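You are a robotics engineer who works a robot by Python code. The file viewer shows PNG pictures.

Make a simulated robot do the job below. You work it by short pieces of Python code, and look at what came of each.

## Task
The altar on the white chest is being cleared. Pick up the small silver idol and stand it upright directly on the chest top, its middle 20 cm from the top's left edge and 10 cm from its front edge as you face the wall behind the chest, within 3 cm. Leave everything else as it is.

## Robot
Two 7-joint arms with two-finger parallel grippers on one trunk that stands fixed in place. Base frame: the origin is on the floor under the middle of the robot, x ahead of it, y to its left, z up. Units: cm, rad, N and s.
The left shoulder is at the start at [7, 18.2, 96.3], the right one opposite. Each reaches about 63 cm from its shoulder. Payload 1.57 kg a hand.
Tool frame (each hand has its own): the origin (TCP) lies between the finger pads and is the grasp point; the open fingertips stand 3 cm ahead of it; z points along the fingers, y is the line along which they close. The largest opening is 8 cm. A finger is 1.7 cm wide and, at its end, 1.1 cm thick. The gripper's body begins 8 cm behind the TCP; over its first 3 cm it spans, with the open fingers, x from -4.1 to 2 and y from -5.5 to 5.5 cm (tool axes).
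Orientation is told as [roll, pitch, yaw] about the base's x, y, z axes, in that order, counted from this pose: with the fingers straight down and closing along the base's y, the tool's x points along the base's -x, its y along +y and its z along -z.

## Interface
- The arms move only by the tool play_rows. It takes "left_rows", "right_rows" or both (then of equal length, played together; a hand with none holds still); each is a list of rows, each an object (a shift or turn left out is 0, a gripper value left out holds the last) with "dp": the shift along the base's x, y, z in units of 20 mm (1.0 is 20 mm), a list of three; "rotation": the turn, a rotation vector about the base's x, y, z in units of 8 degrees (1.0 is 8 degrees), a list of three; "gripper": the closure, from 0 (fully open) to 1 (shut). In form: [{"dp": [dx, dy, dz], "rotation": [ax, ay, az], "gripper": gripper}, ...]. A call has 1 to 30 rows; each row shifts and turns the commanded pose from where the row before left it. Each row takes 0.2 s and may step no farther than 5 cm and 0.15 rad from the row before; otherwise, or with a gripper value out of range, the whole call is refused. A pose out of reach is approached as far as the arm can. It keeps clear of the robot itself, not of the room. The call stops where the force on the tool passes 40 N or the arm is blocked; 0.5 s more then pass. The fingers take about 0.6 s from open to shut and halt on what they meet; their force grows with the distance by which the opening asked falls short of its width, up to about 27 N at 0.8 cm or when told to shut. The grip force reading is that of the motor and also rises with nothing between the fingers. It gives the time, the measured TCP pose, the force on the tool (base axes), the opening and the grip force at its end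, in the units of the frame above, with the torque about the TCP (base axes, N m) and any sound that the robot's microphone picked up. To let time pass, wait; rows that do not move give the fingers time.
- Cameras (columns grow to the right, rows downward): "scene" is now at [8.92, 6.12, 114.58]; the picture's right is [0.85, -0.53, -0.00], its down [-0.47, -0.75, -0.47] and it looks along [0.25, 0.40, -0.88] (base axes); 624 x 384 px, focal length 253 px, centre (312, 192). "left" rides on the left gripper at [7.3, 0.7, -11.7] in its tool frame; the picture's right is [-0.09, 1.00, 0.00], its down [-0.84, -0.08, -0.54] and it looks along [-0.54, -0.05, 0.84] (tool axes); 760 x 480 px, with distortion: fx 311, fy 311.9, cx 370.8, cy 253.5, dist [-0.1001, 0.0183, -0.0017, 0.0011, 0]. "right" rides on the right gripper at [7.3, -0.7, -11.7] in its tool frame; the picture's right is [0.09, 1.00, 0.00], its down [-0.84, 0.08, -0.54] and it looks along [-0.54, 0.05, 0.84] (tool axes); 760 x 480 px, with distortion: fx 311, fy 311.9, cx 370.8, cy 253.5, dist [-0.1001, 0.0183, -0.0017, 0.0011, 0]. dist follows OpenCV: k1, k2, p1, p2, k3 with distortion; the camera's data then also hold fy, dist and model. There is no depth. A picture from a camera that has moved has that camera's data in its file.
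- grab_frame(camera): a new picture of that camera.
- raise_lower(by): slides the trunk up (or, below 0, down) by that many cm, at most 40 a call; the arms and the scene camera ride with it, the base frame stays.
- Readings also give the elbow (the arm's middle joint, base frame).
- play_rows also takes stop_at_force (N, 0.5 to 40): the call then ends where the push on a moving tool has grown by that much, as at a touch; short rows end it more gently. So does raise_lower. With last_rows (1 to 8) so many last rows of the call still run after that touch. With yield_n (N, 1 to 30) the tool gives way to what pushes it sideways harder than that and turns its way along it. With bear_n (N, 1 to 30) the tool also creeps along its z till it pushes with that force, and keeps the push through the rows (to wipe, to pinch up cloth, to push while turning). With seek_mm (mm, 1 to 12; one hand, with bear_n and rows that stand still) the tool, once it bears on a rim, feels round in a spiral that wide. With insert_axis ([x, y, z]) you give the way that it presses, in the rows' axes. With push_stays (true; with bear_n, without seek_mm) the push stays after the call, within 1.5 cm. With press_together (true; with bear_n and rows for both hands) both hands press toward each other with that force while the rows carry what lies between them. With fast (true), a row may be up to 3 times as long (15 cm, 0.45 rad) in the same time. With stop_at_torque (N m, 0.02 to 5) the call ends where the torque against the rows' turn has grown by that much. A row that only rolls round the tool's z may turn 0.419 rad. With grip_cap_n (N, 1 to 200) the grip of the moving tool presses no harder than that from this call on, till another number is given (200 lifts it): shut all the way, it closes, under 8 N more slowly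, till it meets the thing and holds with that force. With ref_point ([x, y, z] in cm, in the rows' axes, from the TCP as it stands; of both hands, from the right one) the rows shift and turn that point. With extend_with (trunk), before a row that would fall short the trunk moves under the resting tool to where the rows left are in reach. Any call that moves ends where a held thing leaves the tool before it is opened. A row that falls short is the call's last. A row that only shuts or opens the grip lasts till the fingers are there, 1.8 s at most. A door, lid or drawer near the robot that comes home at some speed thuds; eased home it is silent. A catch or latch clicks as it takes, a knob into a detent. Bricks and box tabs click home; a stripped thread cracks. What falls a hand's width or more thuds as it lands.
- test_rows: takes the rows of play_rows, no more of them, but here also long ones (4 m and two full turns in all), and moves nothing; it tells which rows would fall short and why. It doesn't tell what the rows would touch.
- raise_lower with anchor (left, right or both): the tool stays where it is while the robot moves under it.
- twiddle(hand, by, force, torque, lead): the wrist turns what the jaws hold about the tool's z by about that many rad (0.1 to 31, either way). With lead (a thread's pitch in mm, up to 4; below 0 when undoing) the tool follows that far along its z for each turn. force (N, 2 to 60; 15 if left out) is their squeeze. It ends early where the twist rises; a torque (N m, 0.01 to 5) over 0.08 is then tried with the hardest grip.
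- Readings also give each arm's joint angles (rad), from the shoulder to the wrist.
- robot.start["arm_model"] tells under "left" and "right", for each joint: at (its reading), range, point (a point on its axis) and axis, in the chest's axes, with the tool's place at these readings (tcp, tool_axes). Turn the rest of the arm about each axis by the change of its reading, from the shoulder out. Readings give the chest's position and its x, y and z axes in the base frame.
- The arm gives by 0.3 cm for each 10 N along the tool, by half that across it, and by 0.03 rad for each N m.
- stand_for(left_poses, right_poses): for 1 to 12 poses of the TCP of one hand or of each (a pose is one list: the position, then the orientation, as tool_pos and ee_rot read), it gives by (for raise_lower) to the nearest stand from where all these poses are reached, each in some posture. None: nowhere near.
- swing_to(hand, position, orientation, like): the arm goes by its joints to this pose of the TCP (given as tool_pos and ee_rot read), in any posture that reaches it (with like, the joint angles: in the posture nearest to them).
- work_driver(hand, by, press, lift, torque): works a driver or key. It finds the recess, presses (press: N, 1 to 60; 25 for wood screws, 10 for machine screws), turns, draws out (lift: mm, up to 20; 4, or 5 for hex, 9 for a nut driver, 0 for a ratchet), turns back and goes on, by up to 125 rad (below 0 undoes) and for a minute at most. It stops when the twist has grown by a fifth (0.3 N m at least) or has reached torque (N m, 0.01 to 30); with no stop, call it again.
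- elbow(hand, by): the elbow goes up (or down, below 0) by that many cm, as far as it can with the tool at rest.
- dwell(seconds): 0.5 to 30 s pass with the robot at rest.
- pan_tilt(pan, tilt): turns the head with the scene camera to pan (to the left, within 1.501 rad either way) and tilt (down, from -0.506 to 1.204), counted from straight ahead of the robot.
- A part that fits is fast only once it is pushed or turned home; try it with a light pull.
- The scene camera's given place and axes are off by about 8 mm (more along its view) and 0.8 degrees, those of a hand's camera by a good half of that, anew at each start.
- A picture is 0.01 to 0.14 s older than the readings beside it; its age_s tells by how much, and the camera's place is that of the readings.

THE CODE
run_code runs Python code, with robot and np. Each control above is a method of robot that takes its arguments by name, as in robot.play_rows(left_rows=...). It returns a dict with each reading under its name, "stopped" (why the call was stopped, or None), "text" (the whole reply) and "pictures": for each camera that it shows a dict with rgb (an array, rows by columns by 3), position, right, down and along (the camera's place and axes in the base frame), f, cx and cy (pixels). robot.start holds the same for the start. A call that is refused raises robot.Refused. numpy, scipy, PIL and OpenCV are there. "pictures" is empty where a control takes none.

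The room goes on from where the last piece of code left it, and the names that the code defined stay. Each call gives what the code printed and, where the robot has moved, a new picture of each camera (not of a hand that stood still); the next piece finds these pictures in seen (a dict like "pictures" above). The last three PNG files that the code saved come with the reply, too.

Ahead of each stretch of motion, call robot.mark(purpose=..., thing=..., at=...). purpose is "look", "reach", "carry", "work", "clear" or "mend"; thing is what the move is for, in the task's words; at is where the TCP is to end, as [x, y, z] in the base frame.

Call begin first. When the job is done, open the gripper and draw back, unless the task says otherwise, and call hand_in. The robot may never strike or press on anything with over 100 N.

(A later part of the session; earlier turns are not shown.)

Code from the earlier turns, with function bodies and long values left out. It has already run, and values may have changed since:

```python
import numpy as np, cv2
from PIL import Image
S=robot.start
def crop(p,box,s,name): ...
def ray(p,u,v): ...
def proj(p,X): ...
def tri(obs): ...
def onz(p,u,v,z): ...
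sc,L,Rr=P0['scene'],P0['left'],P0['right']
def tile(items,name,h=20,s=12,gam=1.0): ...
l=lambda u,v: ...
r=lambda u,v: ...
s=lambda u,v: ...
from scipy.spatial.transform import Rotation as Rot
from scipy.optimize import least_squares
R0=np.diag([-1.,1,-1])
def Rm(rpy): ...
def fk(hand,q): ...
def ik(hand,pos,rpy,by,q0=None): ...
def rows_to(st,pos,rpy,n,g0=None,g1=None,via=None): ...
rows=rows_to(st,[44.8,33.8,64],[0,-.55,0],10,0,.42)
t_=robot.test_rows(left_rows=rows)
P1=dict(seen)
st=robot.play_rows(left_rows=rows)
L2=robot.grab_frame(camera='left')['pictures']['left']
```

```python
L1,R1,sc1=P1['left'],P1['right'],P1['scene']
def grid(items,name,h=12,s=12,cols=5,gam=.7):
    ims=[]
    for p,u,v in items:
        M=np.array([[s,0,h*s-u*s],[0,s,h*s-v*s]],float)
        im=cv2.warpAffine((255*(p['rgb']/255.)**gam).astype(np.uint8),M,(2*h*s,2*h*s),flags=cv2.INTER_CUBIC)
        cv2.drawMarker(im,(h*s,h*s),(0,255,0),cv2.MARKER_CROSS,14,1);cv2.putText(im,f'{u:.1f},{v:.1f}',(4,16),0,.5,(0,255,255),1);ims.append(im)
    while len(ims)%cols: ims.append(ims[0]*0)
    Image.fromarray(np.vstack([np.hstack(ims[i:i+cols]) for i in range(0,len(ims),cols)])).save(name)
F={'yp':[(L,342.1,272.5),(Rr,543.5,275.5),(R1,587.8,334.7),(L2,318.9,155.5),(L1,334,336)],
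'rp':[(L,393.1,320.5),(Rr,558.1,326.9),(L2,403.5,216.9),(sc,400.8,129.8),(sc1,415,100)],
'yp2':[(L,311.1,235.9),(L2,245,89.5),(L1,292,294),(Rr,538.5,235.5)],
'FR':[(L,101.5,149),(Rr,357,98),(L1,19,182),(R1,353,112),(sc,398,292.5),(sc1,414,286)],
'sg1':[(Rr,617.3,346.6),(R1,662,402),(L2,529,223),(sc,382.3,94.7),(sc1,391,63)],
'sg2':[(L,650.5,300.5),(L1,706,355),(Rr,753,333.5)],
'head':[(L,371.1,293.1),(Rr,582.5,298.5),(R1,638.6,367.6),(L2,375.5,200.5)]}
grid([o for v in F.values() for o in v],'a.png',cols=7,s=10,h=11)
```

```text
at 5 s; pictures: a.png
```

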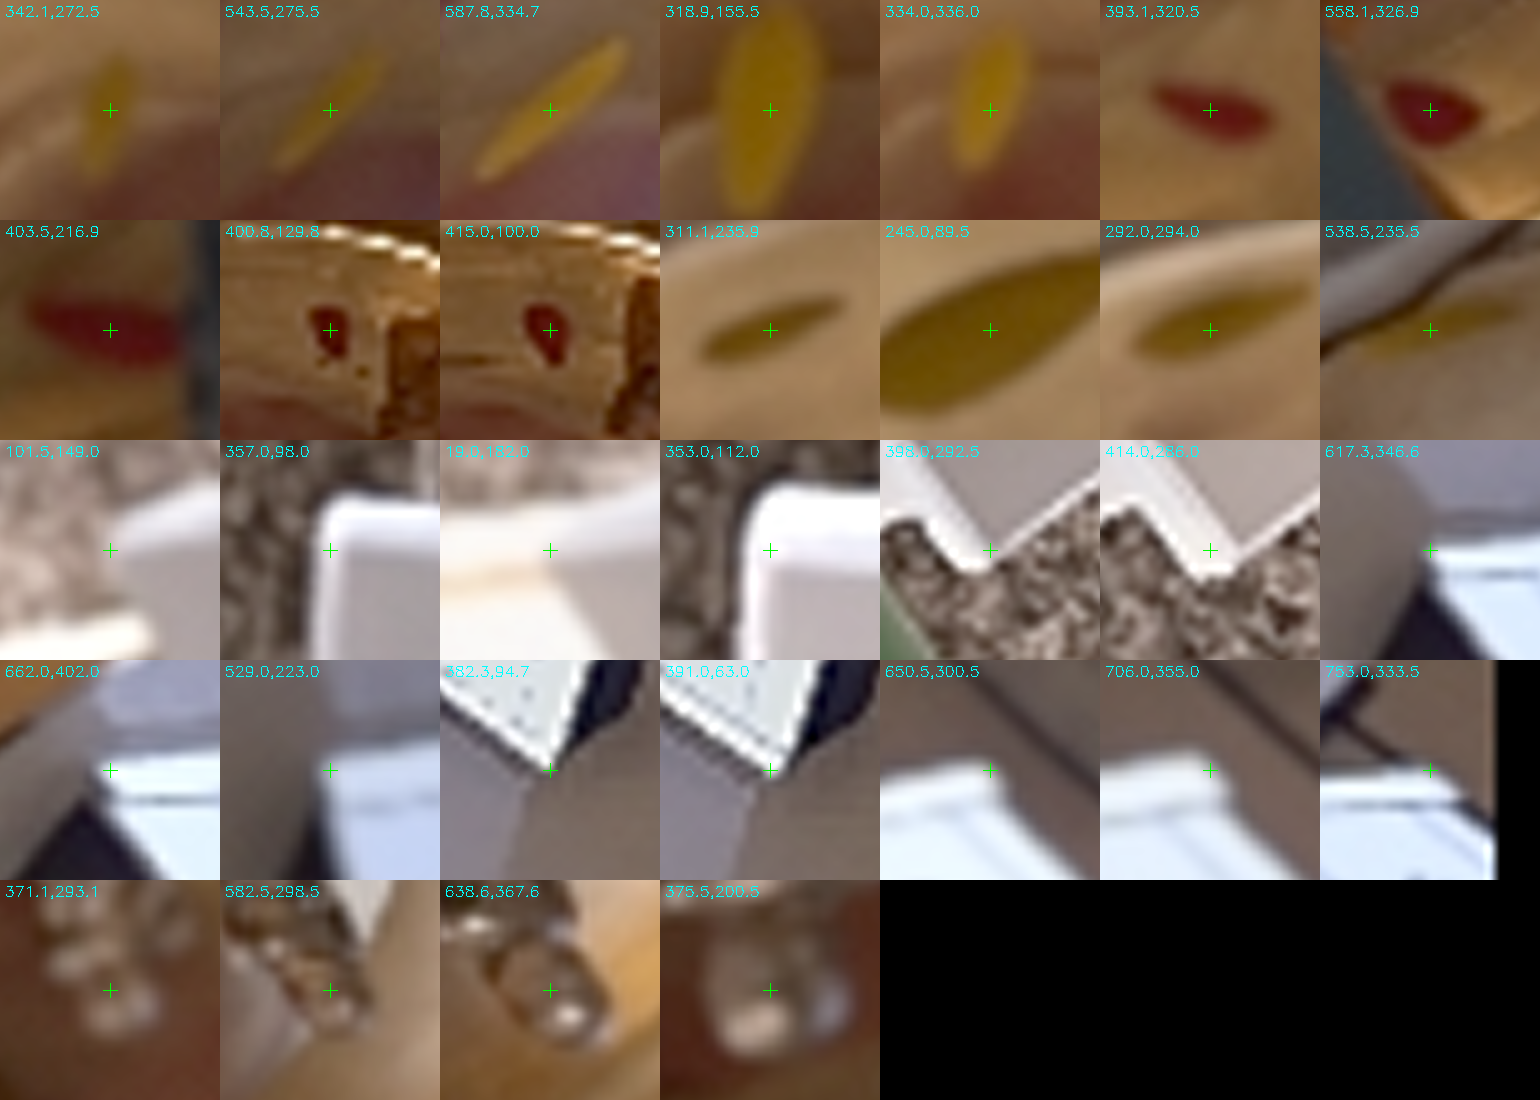

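```python
F['FR']=[(L,102,149.5),(Rr,357.7,97.5),(L1,19,184),(R1,353.5,113.3),(sc,398.3,292.5),(sc1,416.5,286)]
F['sg1']=[(Rr,617.3,345.8),(R1,660.8,401.3),(L2,528,222),(sc,382.3,94.7),(sc1,391.8,63.8)]
F['sg2']=[(L,651,299.7),(L1,706.3,353.3),(Rr,753.5,333.5)]
F['yp'][4]=(L1,334,335.3);F['yp2']=[(L,311.3,235.9),(L2,245.7,89.7),(L1,293,293.2)]
F['FL']=[(L,723,94),(sc,253,92)]
cam={id(L):0,id(L1):0,id(L2):0,id(Rr):1,id(R1):1,id(sc):2,id(sc1):2}
def corr(p,x):
    A=np.array([p['right'],p['down'],p['along']]).T;B=A@Rot.from_rotvec(x[3:]).as_matrix()
    q=dict(p);q.update(position=p['position']+A@x[:3],right=B[:,0],down=B[:,1],along=B[:,2]);return q
def BA():
    names=list(F);X0=np.array([tri(F[n])[0] for n in names])
    def f(x):
        C=x[:18].reshape(3,6);X=x[18:].reshape(-1,3);res=[]
        for n,Xn in zip(names,X):
            for p,u,v in F[n]: res+=list((proj(corr(p,C[cam[id(p)]]),Xn)-[u,v])/1.0)
        res+=list((C/np.array([[.3]*3+[.005]*3]*2+[[.5,.5,.8]+[.009]*3])).ravel())
        res.append((X[names.index('FL'),2]-X[names.index('FR'),2])/.05)
        return np.array(res)
    o=least_squares(f,np.r_[np.zeros(18),X0.ravel()]);C=o.x[:18].reshape(3,6)
    sd=np.sqrt(np.diag(np.linalg.inv(o.jac.T@o.jac)))[18:].reshape(-1,3)
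    print(C.round(3),np.sqrt(np.mean(o.fun**2)))
    for n,X,e in zip(names,o.x[18:].reshape(-1,3),sd): print(n,X.round(2),e.round(2),tri(F[n])[0])
    return C
C=BA()
def onx(p,u,v,x):
    o,d=ray(p,u,v);return (o+d*(x-o[0])/d[0]).round(2)
L2c=corr(L2,C[0]);R1c=corr(R1,C[1])
for nm,uv in dict(top=(528,538),neck=(528,470),shR=(468,455),shL=(592,440),elR=(442,330),elL=(585,335),baseR=(432,265),baseL=(598,260)).items():
    print(nm,onx(L2c,269.5+uv[0]/5,99.5+uv[1]/5,50.2))
print('base',tri([(L2c,269.5+515/5,99.5+255/5),(R1c,579.5+335/9,284.5+485/9)]))
print('flower tip',tri([(L2c,269.5+532/5,99.5+312/5),(R1c,579.5+577/9,284.5+520/9)]))
T=np.array(st['left_tool_pos']);Rt=Rm(st['left_ee_rot'])
for y in (-2.355,2.355): print([ (proj(L2,T+Rt@[x,y,3]).round(1),proj(L2c,T+Rt@[x,y,3]).round(1)) for x in (.6,)])
```

```text
[[-0.002 -0.002 -0.509 -0.012  0.007 -0.004]
 [ 0.037  0.364 -0.251 -0.003  0.002  0.004]
 [ 0.305  0.111  0.199 -0.01  -0.003 -0.004]] 0.6240038875637451
yp [50.36 29.89 52.92] [0.25 0.24 0.22] [49.99 29.69 52.52]
rp [60.55 36.89 53.1 ] [0.36 0.27 0.28] [60.26 36.83 53.31]
yp2 [43.9  26.56 52.81] [0.48 0.36 0.67] [43.54 26.48 52.62]
FR [29.54  0.81 51.  ] [0.21 0.25 0.29] [29.32  0.99 51.  ]
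sg1 [66.57 53.18 51.67] [0.5  0.43 0.31] [67.67 54.17 50.81]
sg2 [62.02 82.44 51.97] [0.56 0.76 0.47] [60.82 80.48 52.03]
head [50.95 34.12 57.2 ] [0.26 0.25 0.21] [50.52 33.87 56.84]
FL [29.22 79.04 51.  ] [0.3  0.58 0.29] [28.39 73.63 56.03]
top [50.2  34.09 58.35]
neck [50.2  34.16 57.19]
shR [50.2  33.31 56.84]
shL [50.2  35.12 56.76]
elR [50.2  33.02 54.47]
elL [50.2  35.17 54.81]
baseR [50.2  32.91 53.14]
baseL [50.2  35.49 53.35]
base (array([50.76, 34.21, 52.76]), [0.14, 0.14])
flower tip (array([48.57, 34.4 , 55.63]), [0.06, 0.06])
[(array([321.7, 215.5]), array([321.1, 212.6]))]
[(array([411.9, 207.9]), array([408.7, 205.7]))]
at 5 s; pictures: none, as the robot has not moved
```

```python
G=[49.7,34.0,56.7]
robot.mark(purpose='reach',thing='small silver idol',at=G)
st=robot.play_rows(left_rows=rows_to(st,G,[0,-.55,0],9));print(st['text'])
L3=robot.grab_frame(camera='left')['pictures']['left'];R3=robot.grab_frame(camera='right')['pictures']['right']
def cropg(p,box,s,name,g=.65):
    q=dict(p);q['rgb']=(255*(p['rgb']/255.)**g).astype(np.uint8);crop(q,box,s,name)
cropg(L3,(270,140,470,330),5,'l.png');cropg(R3,(570,275,710,400),7,'r.png')
```

```text
t: 7.0
left_tool_pos: [49.74, 34.1, 56.6]
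left_ee_rot: [-0.004, -0.551, -0.002]
left_ft_force: [0.0, -0.1, 0.7]
left_moment: [0.03, 0.0, 0.02]
left_grip_width: 4.71
left_grip_force: 0.0
left_joint angles: [0.675, 0.824, -0.461, 1.26, 0.892, -1.147, 0.065]
left_elbow: [18.52, 33.62, 73.6]
right_tool_pos: [32.67, 2.5, 64.69]
right_ee_rot: [-0.003, 0.0, -0.002]
right_ft_force: [-0.4, -0.2, 0.0]
right_moment: [0.01, -0.02, -0.01]
right_grip_width: 7.99
right_grip_force: 0.1
right_joint angles: [1.393, 0.042, -1.295, 1.573, -1.756, 1.834, -1.658]
right_elbow: [28.56, -17.01, 80.69]
left joints allow a turn about the tool's z of: [3.142, -4.363]
trunk travel left (down, up): [-48.0, 46.0]
chest position: [0.3, 0.12, 84.32]
chest axes: [[1.0, 0.0, -0.0029], [0.0, 1.0, -0.0018], [0.0029, 0.0018, 1.0]]
head pan, tilt: [1.016, 1.082]
at 7 s; pictures: scene, left, l.png, r.png
```

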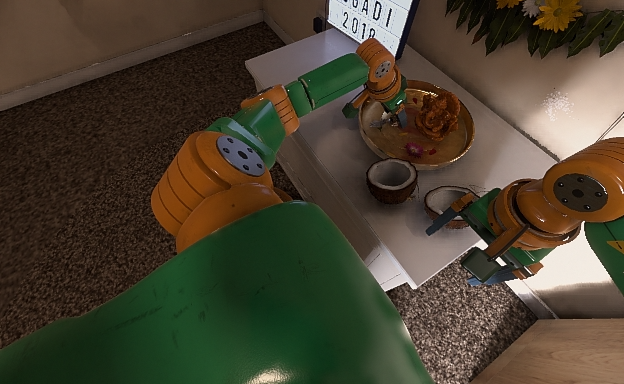

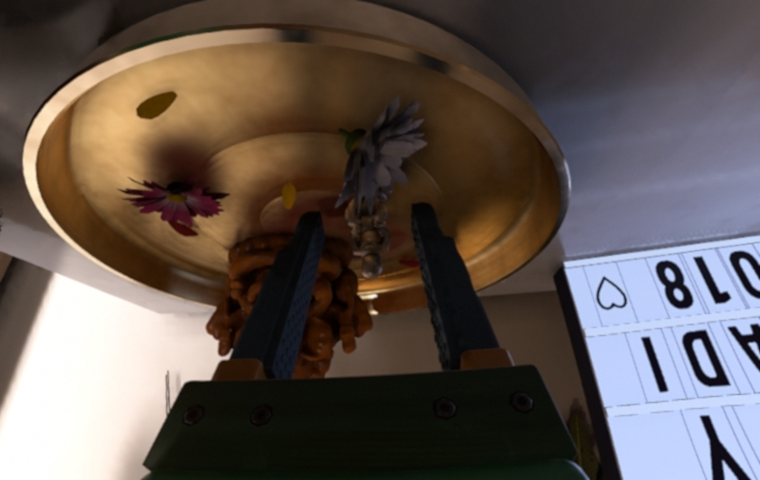

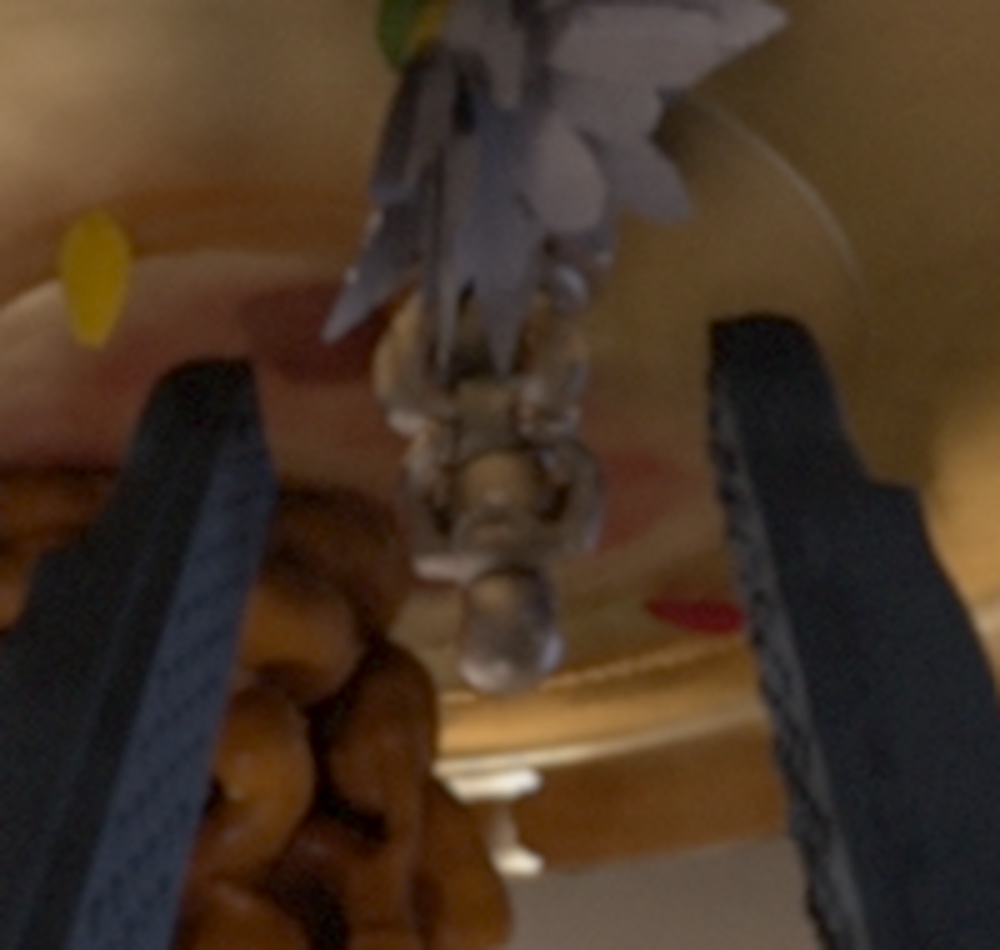

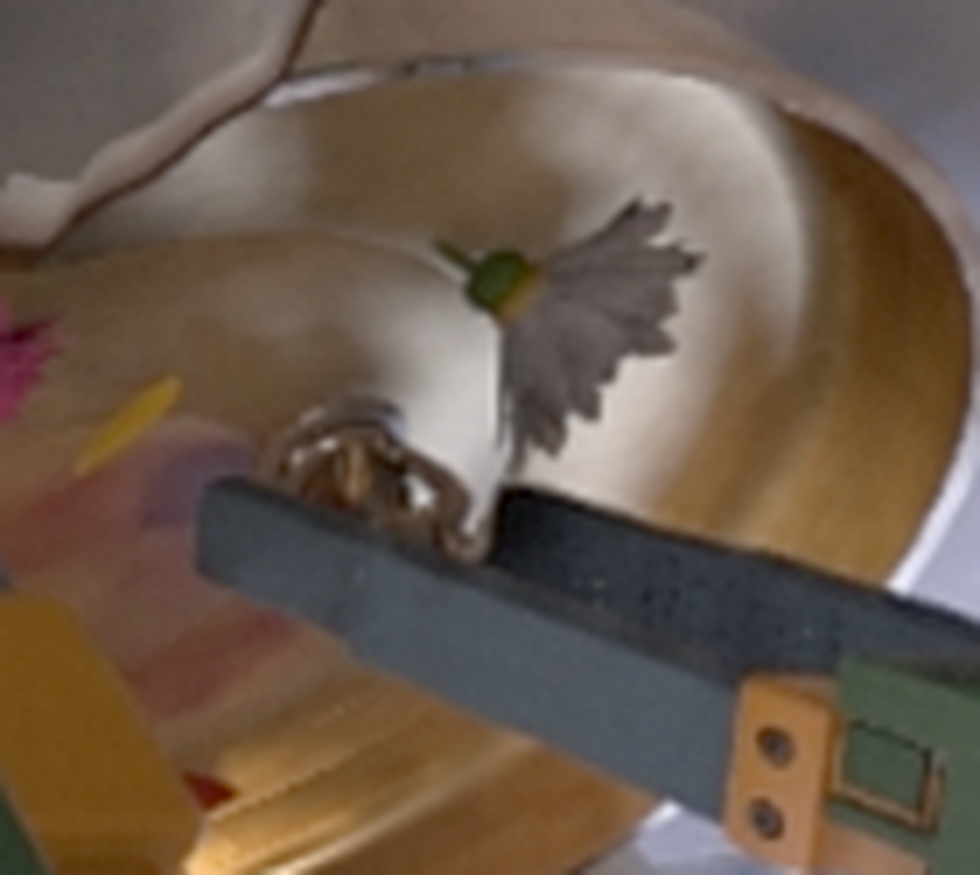

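```python
sc3=seen['scene'];cam.update({id(L3):0,id(R3):1,id(sc3):2})
F['head'].append((L3,269.5+508/5,139.5+640/5));F['yp'].append((L3,269.5+95/5,139.5+278/5));F['yp2'].append((L3,156.5,104.5));F['sg1'].append((L3,563,262.5));F['FL'].append((sc3,245.5,61.5))
grid([F[k][-1] for k in ('head','yp','yp2','sg1','FL')],'a.png')
C=BA()
L3c=corr(L3,C[0]);R1c=corr(R1,C[1]);R3c=corr(R3,C[1])
T=np.array(st['left_tool_pos']);Rt=Rm(st['left_ee_rot'])
l3=lambda u,v:(L3c,269.5+u/5,139.5+v/5);r1=lambda u,v:(R1c,579.5+u/9,284.5+v/9);r3=lambda u,v:(R3c,569.5+u/7,274.5+v/7)
for nm,o in dict(kneeR=[l3(410,415),r1(380,570)],kneeL=[l3(555,410),r1(495,555)],shR=[l3(430,565),r1(455,692)],shL=[l3(580,540),r1(540,680)],head=[l3(508,640),r1(532,748)],base=[l3(480,250),r1(335,485)],tipR=[l3(250,360),r3(242,478)],tipL=[l3(710,320),r3(505,488)],flower=[l3(503,372),r1(577,520)]).items():
    X,e=tri(o);print(nm,X,e,(Rt.T@(X-T)).round(2))
```

```text
[[ 0.051  0.012 -0.494 -0.012  0.005 -0.005]
 [-0.002  0.368 -0.264 -0.002  0.001  0.004]
 [ 0.362  0.098  0.063 -0.01  -0.004 -0.003]] 0.6302160783411767
yp [50.38 29.84 52.87] [0.21 0.23 0.2 ] [50.03 29.72 52.56]
rp [60.63 36.88 53.05] [0.32 0.27 0.27] [60.26 36.83 53.31]
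yp2 [43.86 26.59 52.88] [0.19 0.27 0.27] [43.94 26.32 52.2 ]
FR [29.54  0.75 50.99] [0.2  0.24 0.27] [29.32  0.99 51.  ]
sg1 [66.59 53.03 51.67] [0.41 0.36 0.25] [67.42 53.76 51.03]
sg2 [62.07 82.43 51.87] [0.5  0.69 0.45] [60.82 80.48 52.03]
head [51.02 34.11 57.16] [0.22 0.24 0.19] [50.52 33.89 56.91]
FL [29.24 78.92 50.99] [0.28 0.53 0.28] [28.69 75.25 54.55]
kneeR [50.47 33.23 54.79] [0.05, 0.05] [ 0.32 -0.86  1.93]
kneeL [50.12 34.7  54.95] [0.16, 0.16] [0.54 0.61 1.6 ]
shR [50.82 33.37 56.39] [0.01, 0.01] [-0.81 -0.72  0.75]
shL [50.88 34.88 56.17] [0.02, 0.02] [-0.74  0.79  0.96]
head [51.01 34.1  57.13] [0.03, 0.03] [-1.36  0.    0.21]
base [50.73 34.03 52.82] [0.13, 0.13] [ 1.14 -0.05  3.74]
tipR [50.55 31.52 53.89] [0.06, 0.06] [ 0.72 -2.57  2.75]
tipL [50.28 36.37 54.14] [0.03, 0.03] [0.83 2.28 2.37]
flower [48.55 34.31 55.61] [0.02, 0.02] [1.53 0.21 0.22]
at 7 s; pictures: a.png
```

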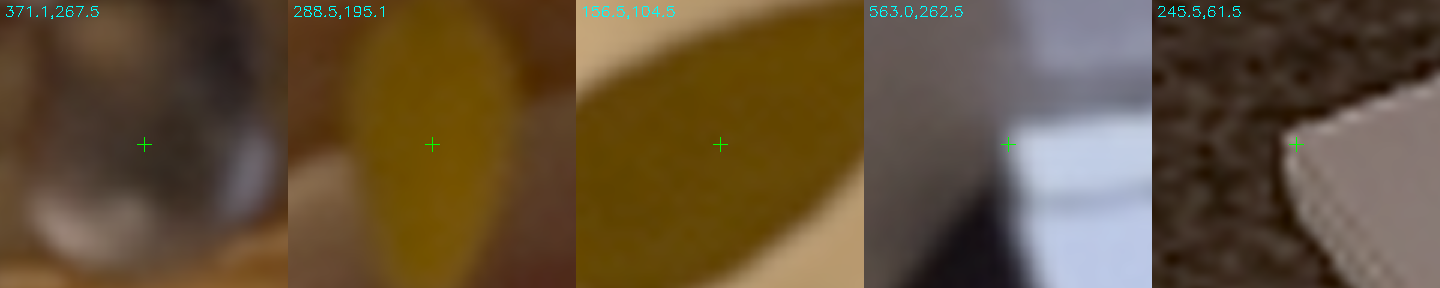

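```python
st=robot.play_rows(left_rows=[{'gripper':1.0}],grip_cap_n=10);print(st['text'])
L4=robot.grab_frame(camera='left')['pictures']['left'];R4=robot.grab_frame(camera='right')['pictures']['right']
cropg(L4,(270,140,470,330),5,'l.png');cropg(R4,(570,275,710,400),7,'r.png')
stG=st
```

```text
t: 9.7
left_tool_pos: [49.75, 34.16, 56.59]
left_ee_rot: [-0.004, -0.546, 0.001]
left_ft_force: [0.3, -1.1, 0.7]
left_mean force: [0.13, -0.08, -0.03]
left_moment: [0.01, -0.03, 0.02]
left_grip_width: 2.14
left_grip_force: 7.7
left_joint angles: [0.682, 0.819, -0.463, 1.251, 0.885, -1.152, 0.066]
left_elbow: [18.38, 33.34, 73.26]
right_tool_pos: [32.66, 2.49, 64.7]
right_ee_rot: [-0.003, 0.0, -0.002]
right_ft_force: [-0.9, -0.1, 0.6]
right_mean force: [0.09, 0.06, 0.0]
right_moment: [0.0, -0.01, -0.01]
right_grip_width: 7.99
right_grip_force: 0.0
right_joint angles: [1.393, 0.042, -1.295, 1.573, -1.756, 1.834, -1.658]
right_elbow: [28.56, -17.01, 80.69]
left joints allow a turn about the tool's z of: [3.142, -4.363]
trunk travel left (down, up): [-48.0, 46.0]
chest position: [0.3, 0.12, 84.32]
chest axes: [[1.0, 0.0, -0.0028], [0.0, 1.0, -0.0017], [0.0028, 0.0017, 1.0]]
head pan, tilt: [1.016, 1.082]
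at 10 s; pictures: scene, left, l.png, r.png
```

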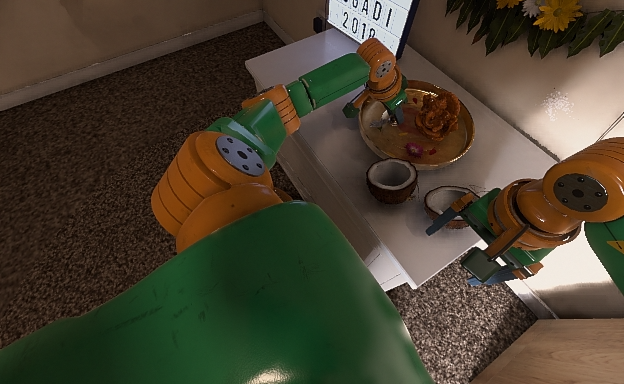

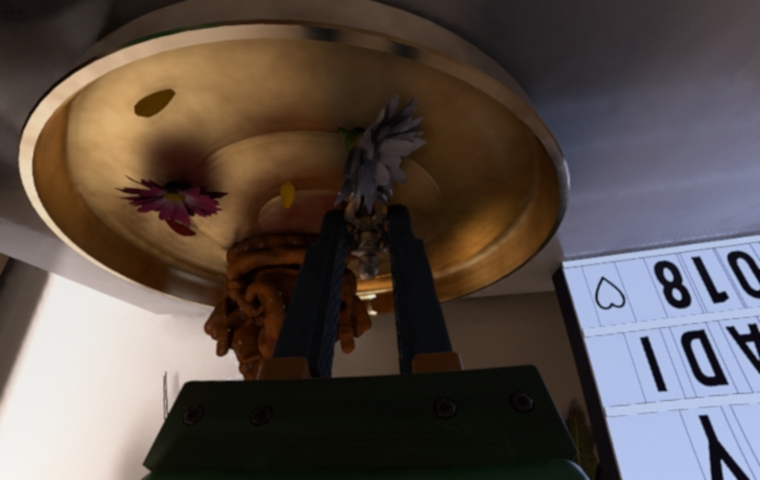

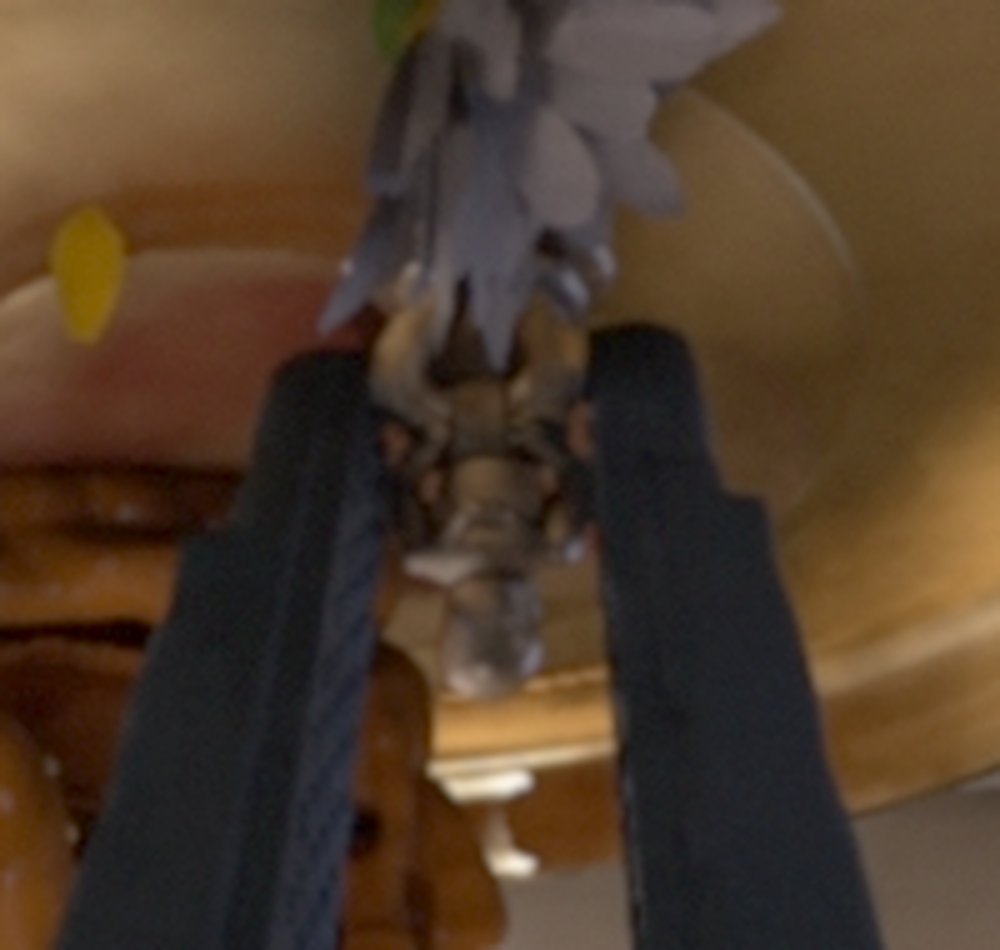

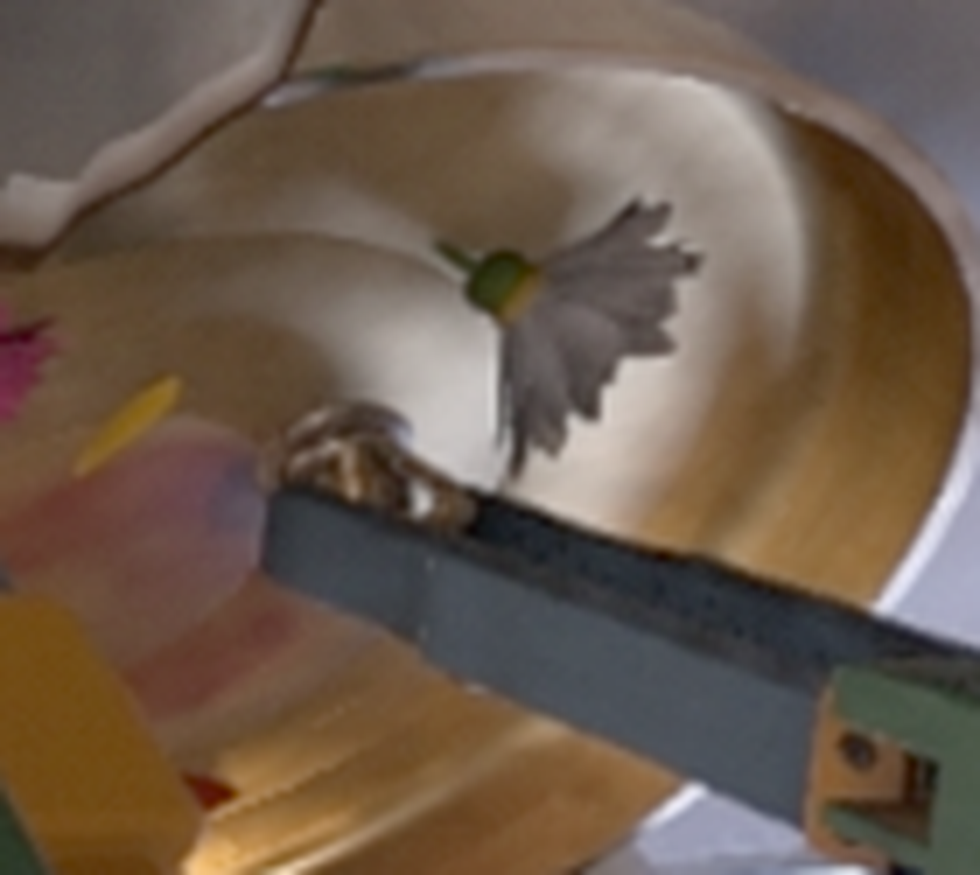

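```python
from scipy.interpolate import PchipInterpolator
def carry_rows(st,yaw,zend,n=24):
    p0=np.array(st['left_tool_pos']);E=np.array([39.2-np.cos(yaw),58.8-np.sin(yaw),zend])
    t=np.linspace(0,1,n+1);sm=lambda a:(lambda c:c*c*(3-2*c))(np.clip(a,0,1))
    h=sm((t-.22)/.72);z=p0[2]+(63-p0[2])*sm(t/.33)+(zend-63)*sm((t-.62)/.38)
    pts=np.c_[p0[:2]+(E-p0)[:2]*h[:,None],z]
    return [{'dp':((pts[i+1]-pts[i])/2).tolist(),'rotation':[0,0,float(yaw*(h[i+1]-h[i])/np.radians(8))]} for i in range(n)],E,pts
for yaw in (.4,.5,.6,.7,.8):
    rows,E,pts=carry_rows(st,yaw,54.3)
    print(yaw,robot.test_rows(left_rows=rows)['text'],ik('left',E,[0,-.55,yaw],-12))
print(pts.round(1))
```

```text
0.4 left hand would fall short: row 21, 22, 23 (row 21: the arm is stretched; short by 0.4 cm and 0.0 rad; the last pose is in reach with the trunk moved by -5.0 cm; with extend_with the robot looks for a place from which the rows are in reach) (array([ 0.87,  1.01, -0.36,  0.21,  1.27, -0.86, -0.7 ]), 0.95, array([17.7, 36.3, 78. ]))
0.5 left hand would fall short: row 23 (row 23: the arm is stretched; short by 0.5 cm and 0.0 rad; the last pose is in reach with the trunk moved by -5.0 cm; with extend_with the robot looks for a place from which the rows are in reach) (array([ 0.89,  0.99, -0.35,  0.21,  1.18, -0.85, -0.55]), 0.46, array([18.1, 36. , 78. ]))
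0.6 every row is in reach (array([ 0.9 ,  0.97, -0.36,  0.22,  1.09, -0.83, -0.39]), 0.07, array([18.5, 35.8, 77.9]))
0.7 every row is in reach (array([ 0.75,  1.  , -0.33,  0.44,  0.99, -0.86, -0.08]), 0.0, array([17.1, 36.1, 76.7]))
0.8 every row is in reach (array([ 0.73,  1.  , -0.35,  0.52,  0.9 , -0.88,  0.13]), 0.0, array([16.9, 36.1, 76.4]))
[[49.8 34.2 56.6]
 [49.8 34.2 56.9]
 [49.8 34.2 57.6]
 [49.8 34.2 58.7]
 [49.8 34.2 59.8]
 [49.8 34.2 61. ]
 [49.7 34.3 62.1]
 [49.4 34.8 62.8]
 [49.  35.8 63. ]
 [48.4 37.  63. ]
 [47.7 38.5 63. ]
 [46.9 40.3 63. ]
 [46.  42.2 63. ]
 [45.  44.2 63. ]
 [44.  46.3 63. ]
 [43.1 48.4 63. ]
 [42.1 50.4 62.6]
 [41.2 52.2 61.8]
 [40.4 54.  60.6]
 [39.7 55.5 59.3]
 [39.2 56.7 57.9]
 [38.8 57.5 56.5]
 [38.5 58.  55.4]
 [38.5 58.1 54.6]
 [38.5 58.1 54.3]]
at 10 s; pictures: scene
```

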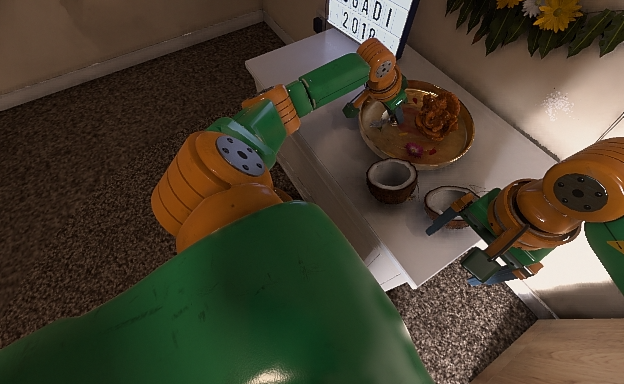

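```python
rows,E,pts=carry_rows(st,.8,57.0,n=20)
robot.mark(purpose='carry',thing='small silver idol',at=[float(E[0]),float(E[1]),55.0])
st=robot.play_rows(left_rows=rows);print(st['text'])
L5=robot.grab_frame(camera='left')['pictures']['left'];R5=robot.grab_frame(camera='right')['pictures']['right']
cropg(L5,(270,140,470,330),5,'l.png');cropg(R5,(0,0,760,480),1.5,'r.png')
```

```text
t: 14.4
left_tool_pos: [38.4, 58.26, 56.88]
left_ee_rot: [-0.002, -0.544, 0.802]
left_ft_force: [1.1, 0.5, -0.6]
left_moment: [0.02, 0.0, 0.01]
left_grip_width: 0.13
left_grip_force: 0.0
left_joint angles: [0.635, 1.066, -0.236, 0.728, 0.859, -1.016, 0.216]
left_elbow: [15.22, 36.88, 76.79]
right_tool_pos: [32.79, 2.38, 64.74]
right_ee_rot: [-0.003, 0.0, -0.002]
right_ft_force: [0.2, -0.3, -0.3]
right_moment: [0.0, 0.01, 0.01]
right_grip_width: 7.99
right_grip_force: 0.1
right_joint angles: [1.393, 0.044, -1.295, 1.574, -1.756, 1.834, -1.66]
right_elbow: [28.56, -17.01, 80.69]
left joints allow a turn about the tool's z of: [3.316, -3.491]
trunk travel left (down, up): [-48.0, 46.0]
chest position: [0.17, 0.21, 84.29]
chest axes: [[1.0, 0.0, -0.0026], [0.0, 1.0, -0.0025], [0.0026, 0.0025, 1.0]]
head pan, tilt: [1.016, 1.082]
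stopped in row 20 (left hand): the held thing left the tool; the commanded pose is now the measured one
at 14 s; pictures: scene, left, l.png, r.png
```

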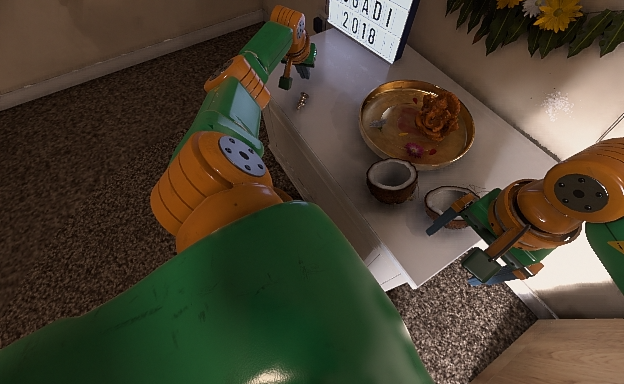

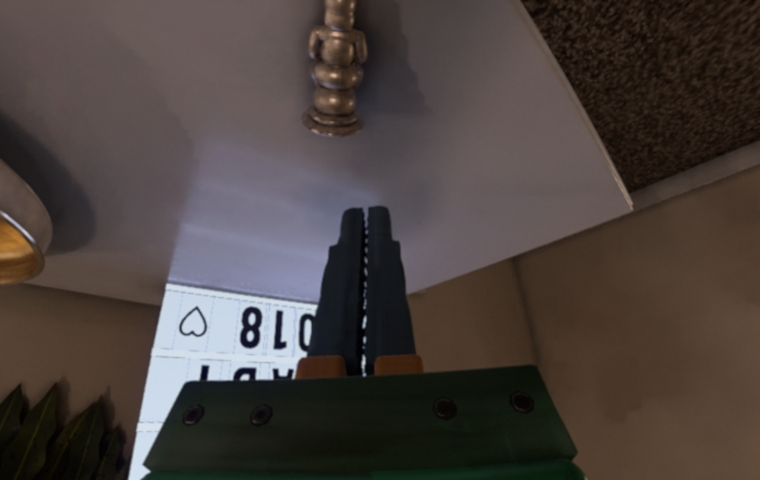

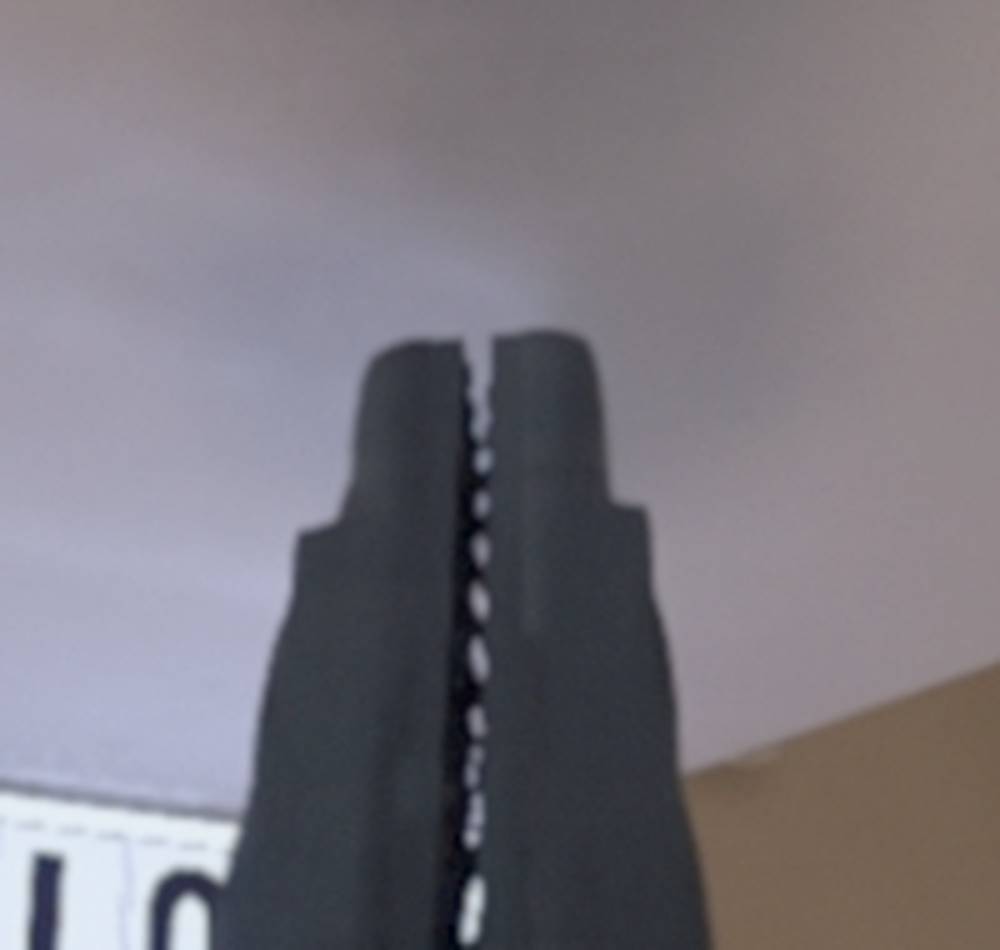

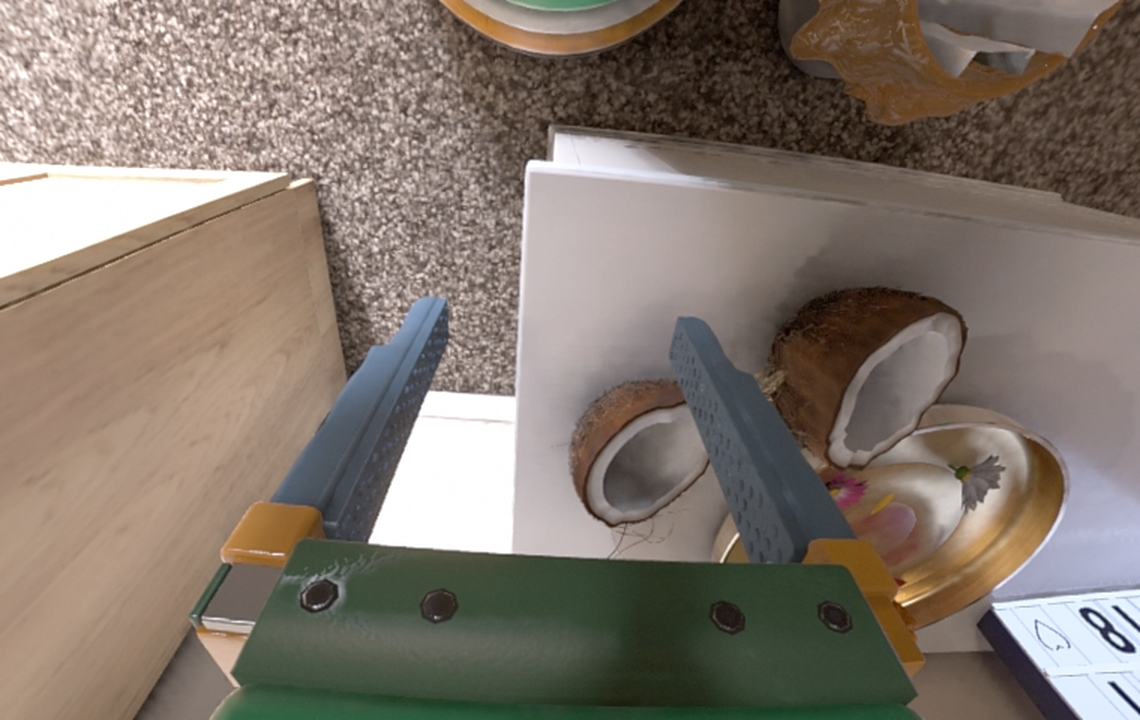

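```python
L5b=robot.grab_frame(camera='left')['pictures']['left'];sc5=robot.grab_frame(camera='scene')['pictures']['scene']
cropg(L5b,(270,0,410,150),7,'l.png');cropg(sc5,(275,60,335,120),14,'s.png')
print('diff',np.abs(L5b['rgb'][:150,290:380].astype(float)-L5['rgb'][:150,290:380]).mean())
L5c=corr(L5b,C[0]);sc5c=corr(sc5,C[2])
print(L5c['position'])
for nm,uv in dict(baseL=(303,119),baseR=(363,123),hipL=(310,74),hipR=(364,76),armL=(308,46),armR=(368,48),neck=(339,27),headtop=(341,0)).items():
    print(nm,onz(L5c,*uv,52.0),onz(L5b,*uv,52))
print('edge',[onz(L5c,*uv,51) for uv in [(520,0),(580,108),(633,209),(420,291)]])
print('edge',[onz(L5b,*uv,51) for uv in [(520,0),(580,108),(633,209),(420,291)]])
```

```text
diff 5.4206666666666665
[28.96355656 49.46112753 63.4800412 ]
baseL [38.01 54.08 52.  ] [38.   54.07 52.  ]
baseR [36.49 56.35 52.  ] [36.54 56.28 52.  ]
hipL [35.93 53.14 52.  ] [36.   53.17 52.  ]
hipR [34.66 54.84 52.  ] [34.77 54.84 52.  ]
armL [35.03 52.47 52.  ] [35.12 52.54 52.  ]
armR [33.7  54.21 52.  ] [33.84 54.24 52.  ]
neck [33.78 52.94 52.  ] [33.91 53.   52.  ]
headtop [33.05 52.47 52.  ] [33.2  52.55 52.  ]
edge [array([29.08, 57.56, 51.  ]), array([29.19, 64.6 , 51.  ]), array([29.19, 79.24, 51.  ]), array([52.98, 80.11, 51.  ])]
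edge [array([29.36, 57.55, 51.  ]), array([29.5 , 64.37, 51.  ]), array([29.59, 78.4 , 51.  ]), array([52.11, 78.52, 51.  ])]
at 14 s; pictures: l.png, s.png
```

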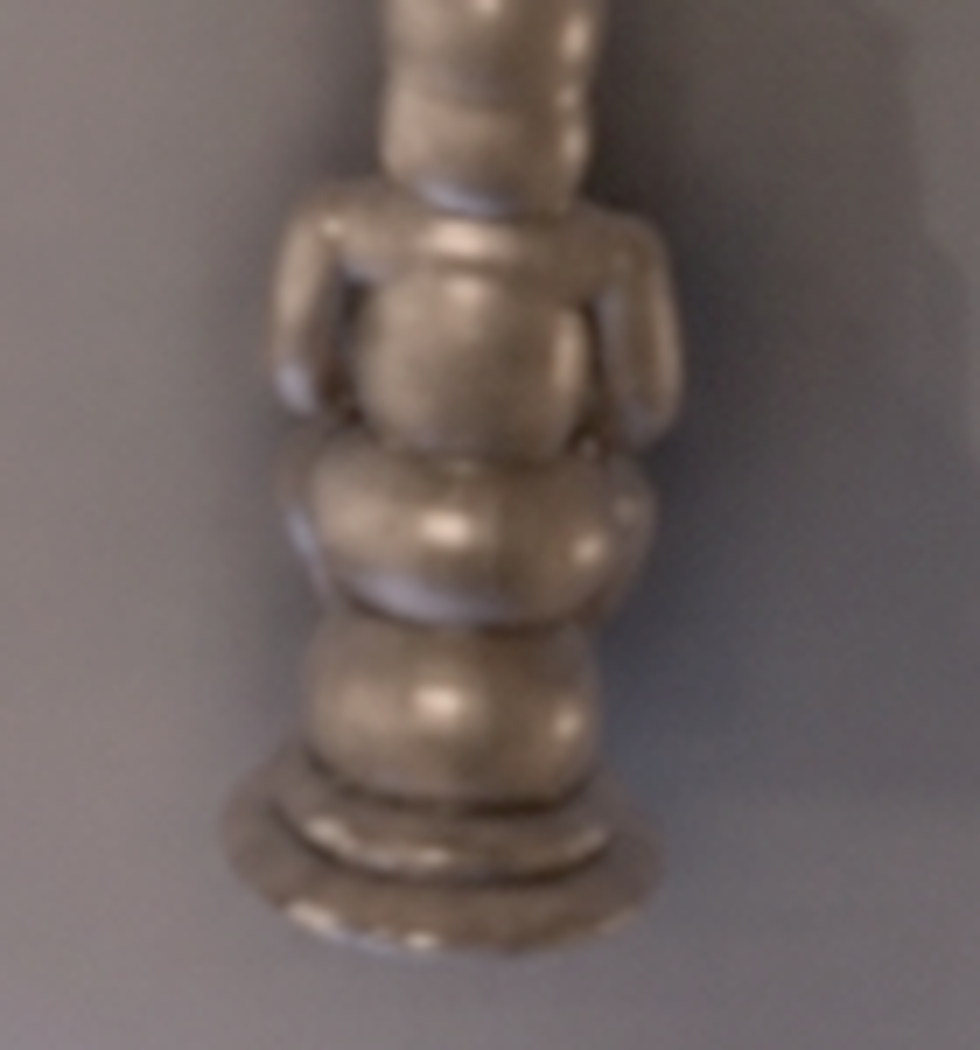

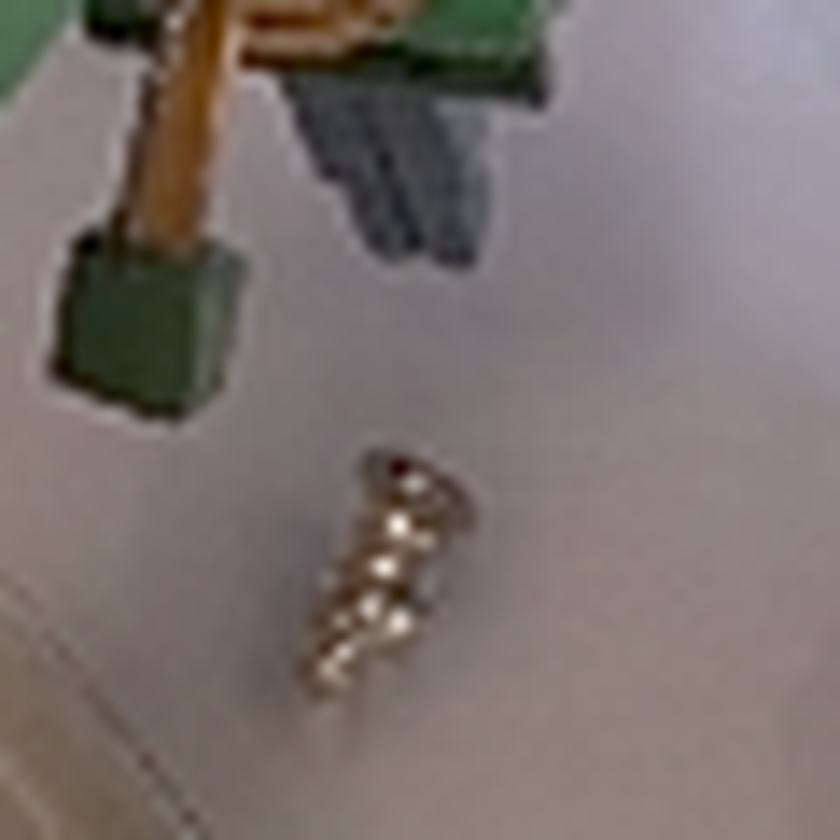

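```python
B=(onz(L5c,301.3,118,52.4)+onz(L5c,364.3,122,52.4))/2;H=onz(L5c,340,5,52.4);print(B,H,np.arctan2(*(B-H)[1::-1]))
f=np.array([np.cos(.6),np.sin(.6),0]);zt=Rm([0,-np.pi/4,.6])[:,2]
tip=B-1.7*f;tip[2]=51.7;G2=tip-3*zt;PG=G2-3.5*zt;print(G2,PG)
q=np.array(st['left_joint angles'])
print(ik('left',PG,[0,-np.pi/4,.6],-12,q));qa=ik('left',G2,[0,-np.pi/4,.6],-12,q);print(qa)
def rpy(R): return Rot.from_matrix(R@R0.T).as_euler('xyz')
for yaw in (.6,.75,.9):
  Rp=Rm([0,-np.pi/4,yaw])@np.diag([-1.,-1,1]);P=np.array([39.2,59,52.75])+.65*np.array([np.cos(yaw),np.sin(yaw),0])-3*Rp[:,2]
  for sg in (-1,1):
    q0=qa[0].copy();q0[6]+=sg*np.pi;print(yaw,sg,P.round(1),ik('left',P,rpy(Rp),-12,q0))
rows=rows_to(st,PG,[0,-np.pi/4,.6],9,1,.45)
bump=1.6*np.sin(np.linspace(0,np.pi,10))
for i,r_ in enumerate(rows): r_['dp'][2]+=float(bump[i+1]-bump[i])/2
print(robot.test_rows(left_rows=rows)['text'])
```

```text
[36.925 54.98  52.4  ] [33.04 52.43 52.4 ] 0.5808406848206339
[33.77112822 52.82232023 53.82132034] [31.72852679 51.4249014  56.29619408]
(array([-0.38,  0.64,  0.75,  1.72,  0.64, -1.01,  0.14]), 0.0, array([ 2.4, 32.5, 68.3]))
(array([-0.33,  0.77,  0.56,  1.5 ,  0.67, -0.83,  0.21]), 0.0, array([ 4. , 34.2, 69.6]))
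0.6 -1 [38.  58.2 54.9] (array([ 0.14,  1.21, -0.29,  0.93,  1.23, -0.48, -2.98]), 0.0, array([10.3, 38.4, 76.3]))
0.6 1 [38.  58.2 54.9] (array([ 0.18,  0.88,  0.39,  0.93,  0.8 , -0.78,  2.98]), 0.0, array([11.4, 35.5, 71.6]))
0.75 -1 [38.1 58.  54.9] (array([ 0.18,  0.84,  0.34,  1.03,  0.56, -0.82, -2.96]), 0.0, array([11.6, 35. , 71. ]))
0.75 1 [38.1 58.  54.9] (array([ 0.36,  0.61,  0.73,  1.03,  0.28, -0.93,  2.98]), 0.0, array([14.6, 32. , 69.1]))
0.9 -1 [38.3 57.8 54.9] (array([ 0.25,  0.78,  0.33,  1.06,  0.31, -0.89, -2.73]), 0.0, array([12.8, 34.1, 70.3]))
0.9 1 [38.3 57.8 54.9] (array([ 0.56,  0.44,  0.95,  1.06, -0.11, -0.94,  2.98]), 0.0, array([18.2, 29.1, 68.9]))
every row is in reach
at 14 s; pictures: scene
```

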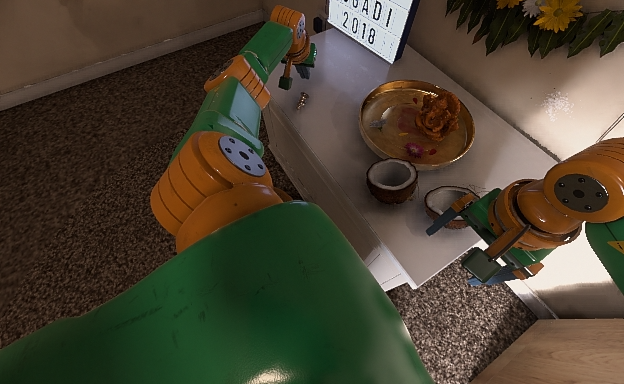

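```python
robot.mark(purpose='mend',thing='small silver idol',at=G2.round(1).tolist())
st=robot.play_rows(left_rows=rows,grip_cap_n=200);print(st['text'])
L6=robot.grab_frame(camera='left')['pictures']['left']
cropg(L6,(270,110,470,300),5,'l.png')
L6c=corr(L6,C[0]);print(proj(L6c,B),proj(L6c,H))
```

```text
t: 16.9
left_tool_pos: [31.73, 51.2, 56.29]
left_ee_rot: [0.0, -0.787, 0.598]
left_ft_force: [-0.2, 0.4, 1.2]
left_moment: [0.0, -0.05, -0.01]
left_grip_width: 4.51
left_grip_force: 0.1
left_joint angles: [-0.737, 0.927, 0.649, 1.752, 0.688, -0.764, 0.565]
left_elbow: [0.31, 36.59, 74.03]
right_tool_pos: [32.77, 2.37, 64.75]
right_ee_rot: [-0.003, 0.0, -0.002]
right_ft_force: [0.3, -0.2, 0.8]
right_moment: [0.04, 0.02, 0.04]
right_grip_width: 7.99
right_grip_force: 0.1
right_joint angles: [1.393, 0.044, -1.295, 1.569, -1.756, 1.834, -1.663]
right_elbow: [28.56, -17.01, 80.69]
left joints allow a turn about the tool's z of: [4.014, -6.283]
trunk travel left (down, up): [-48.0, 46.0]
chest position: [0.08, 0.14, 84.27]
chest axes: [[1.0, 0.0, -0.0017], [0.0, 1.0, -0.0022], [0.0017, 0.0022, 1.0]]
head pan, tilt: [1.016, 1.082]
[374.64294475 212.18731302] [372.10260832 184.43000189]
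at 17 s; pictures: scene, left, l.png
```

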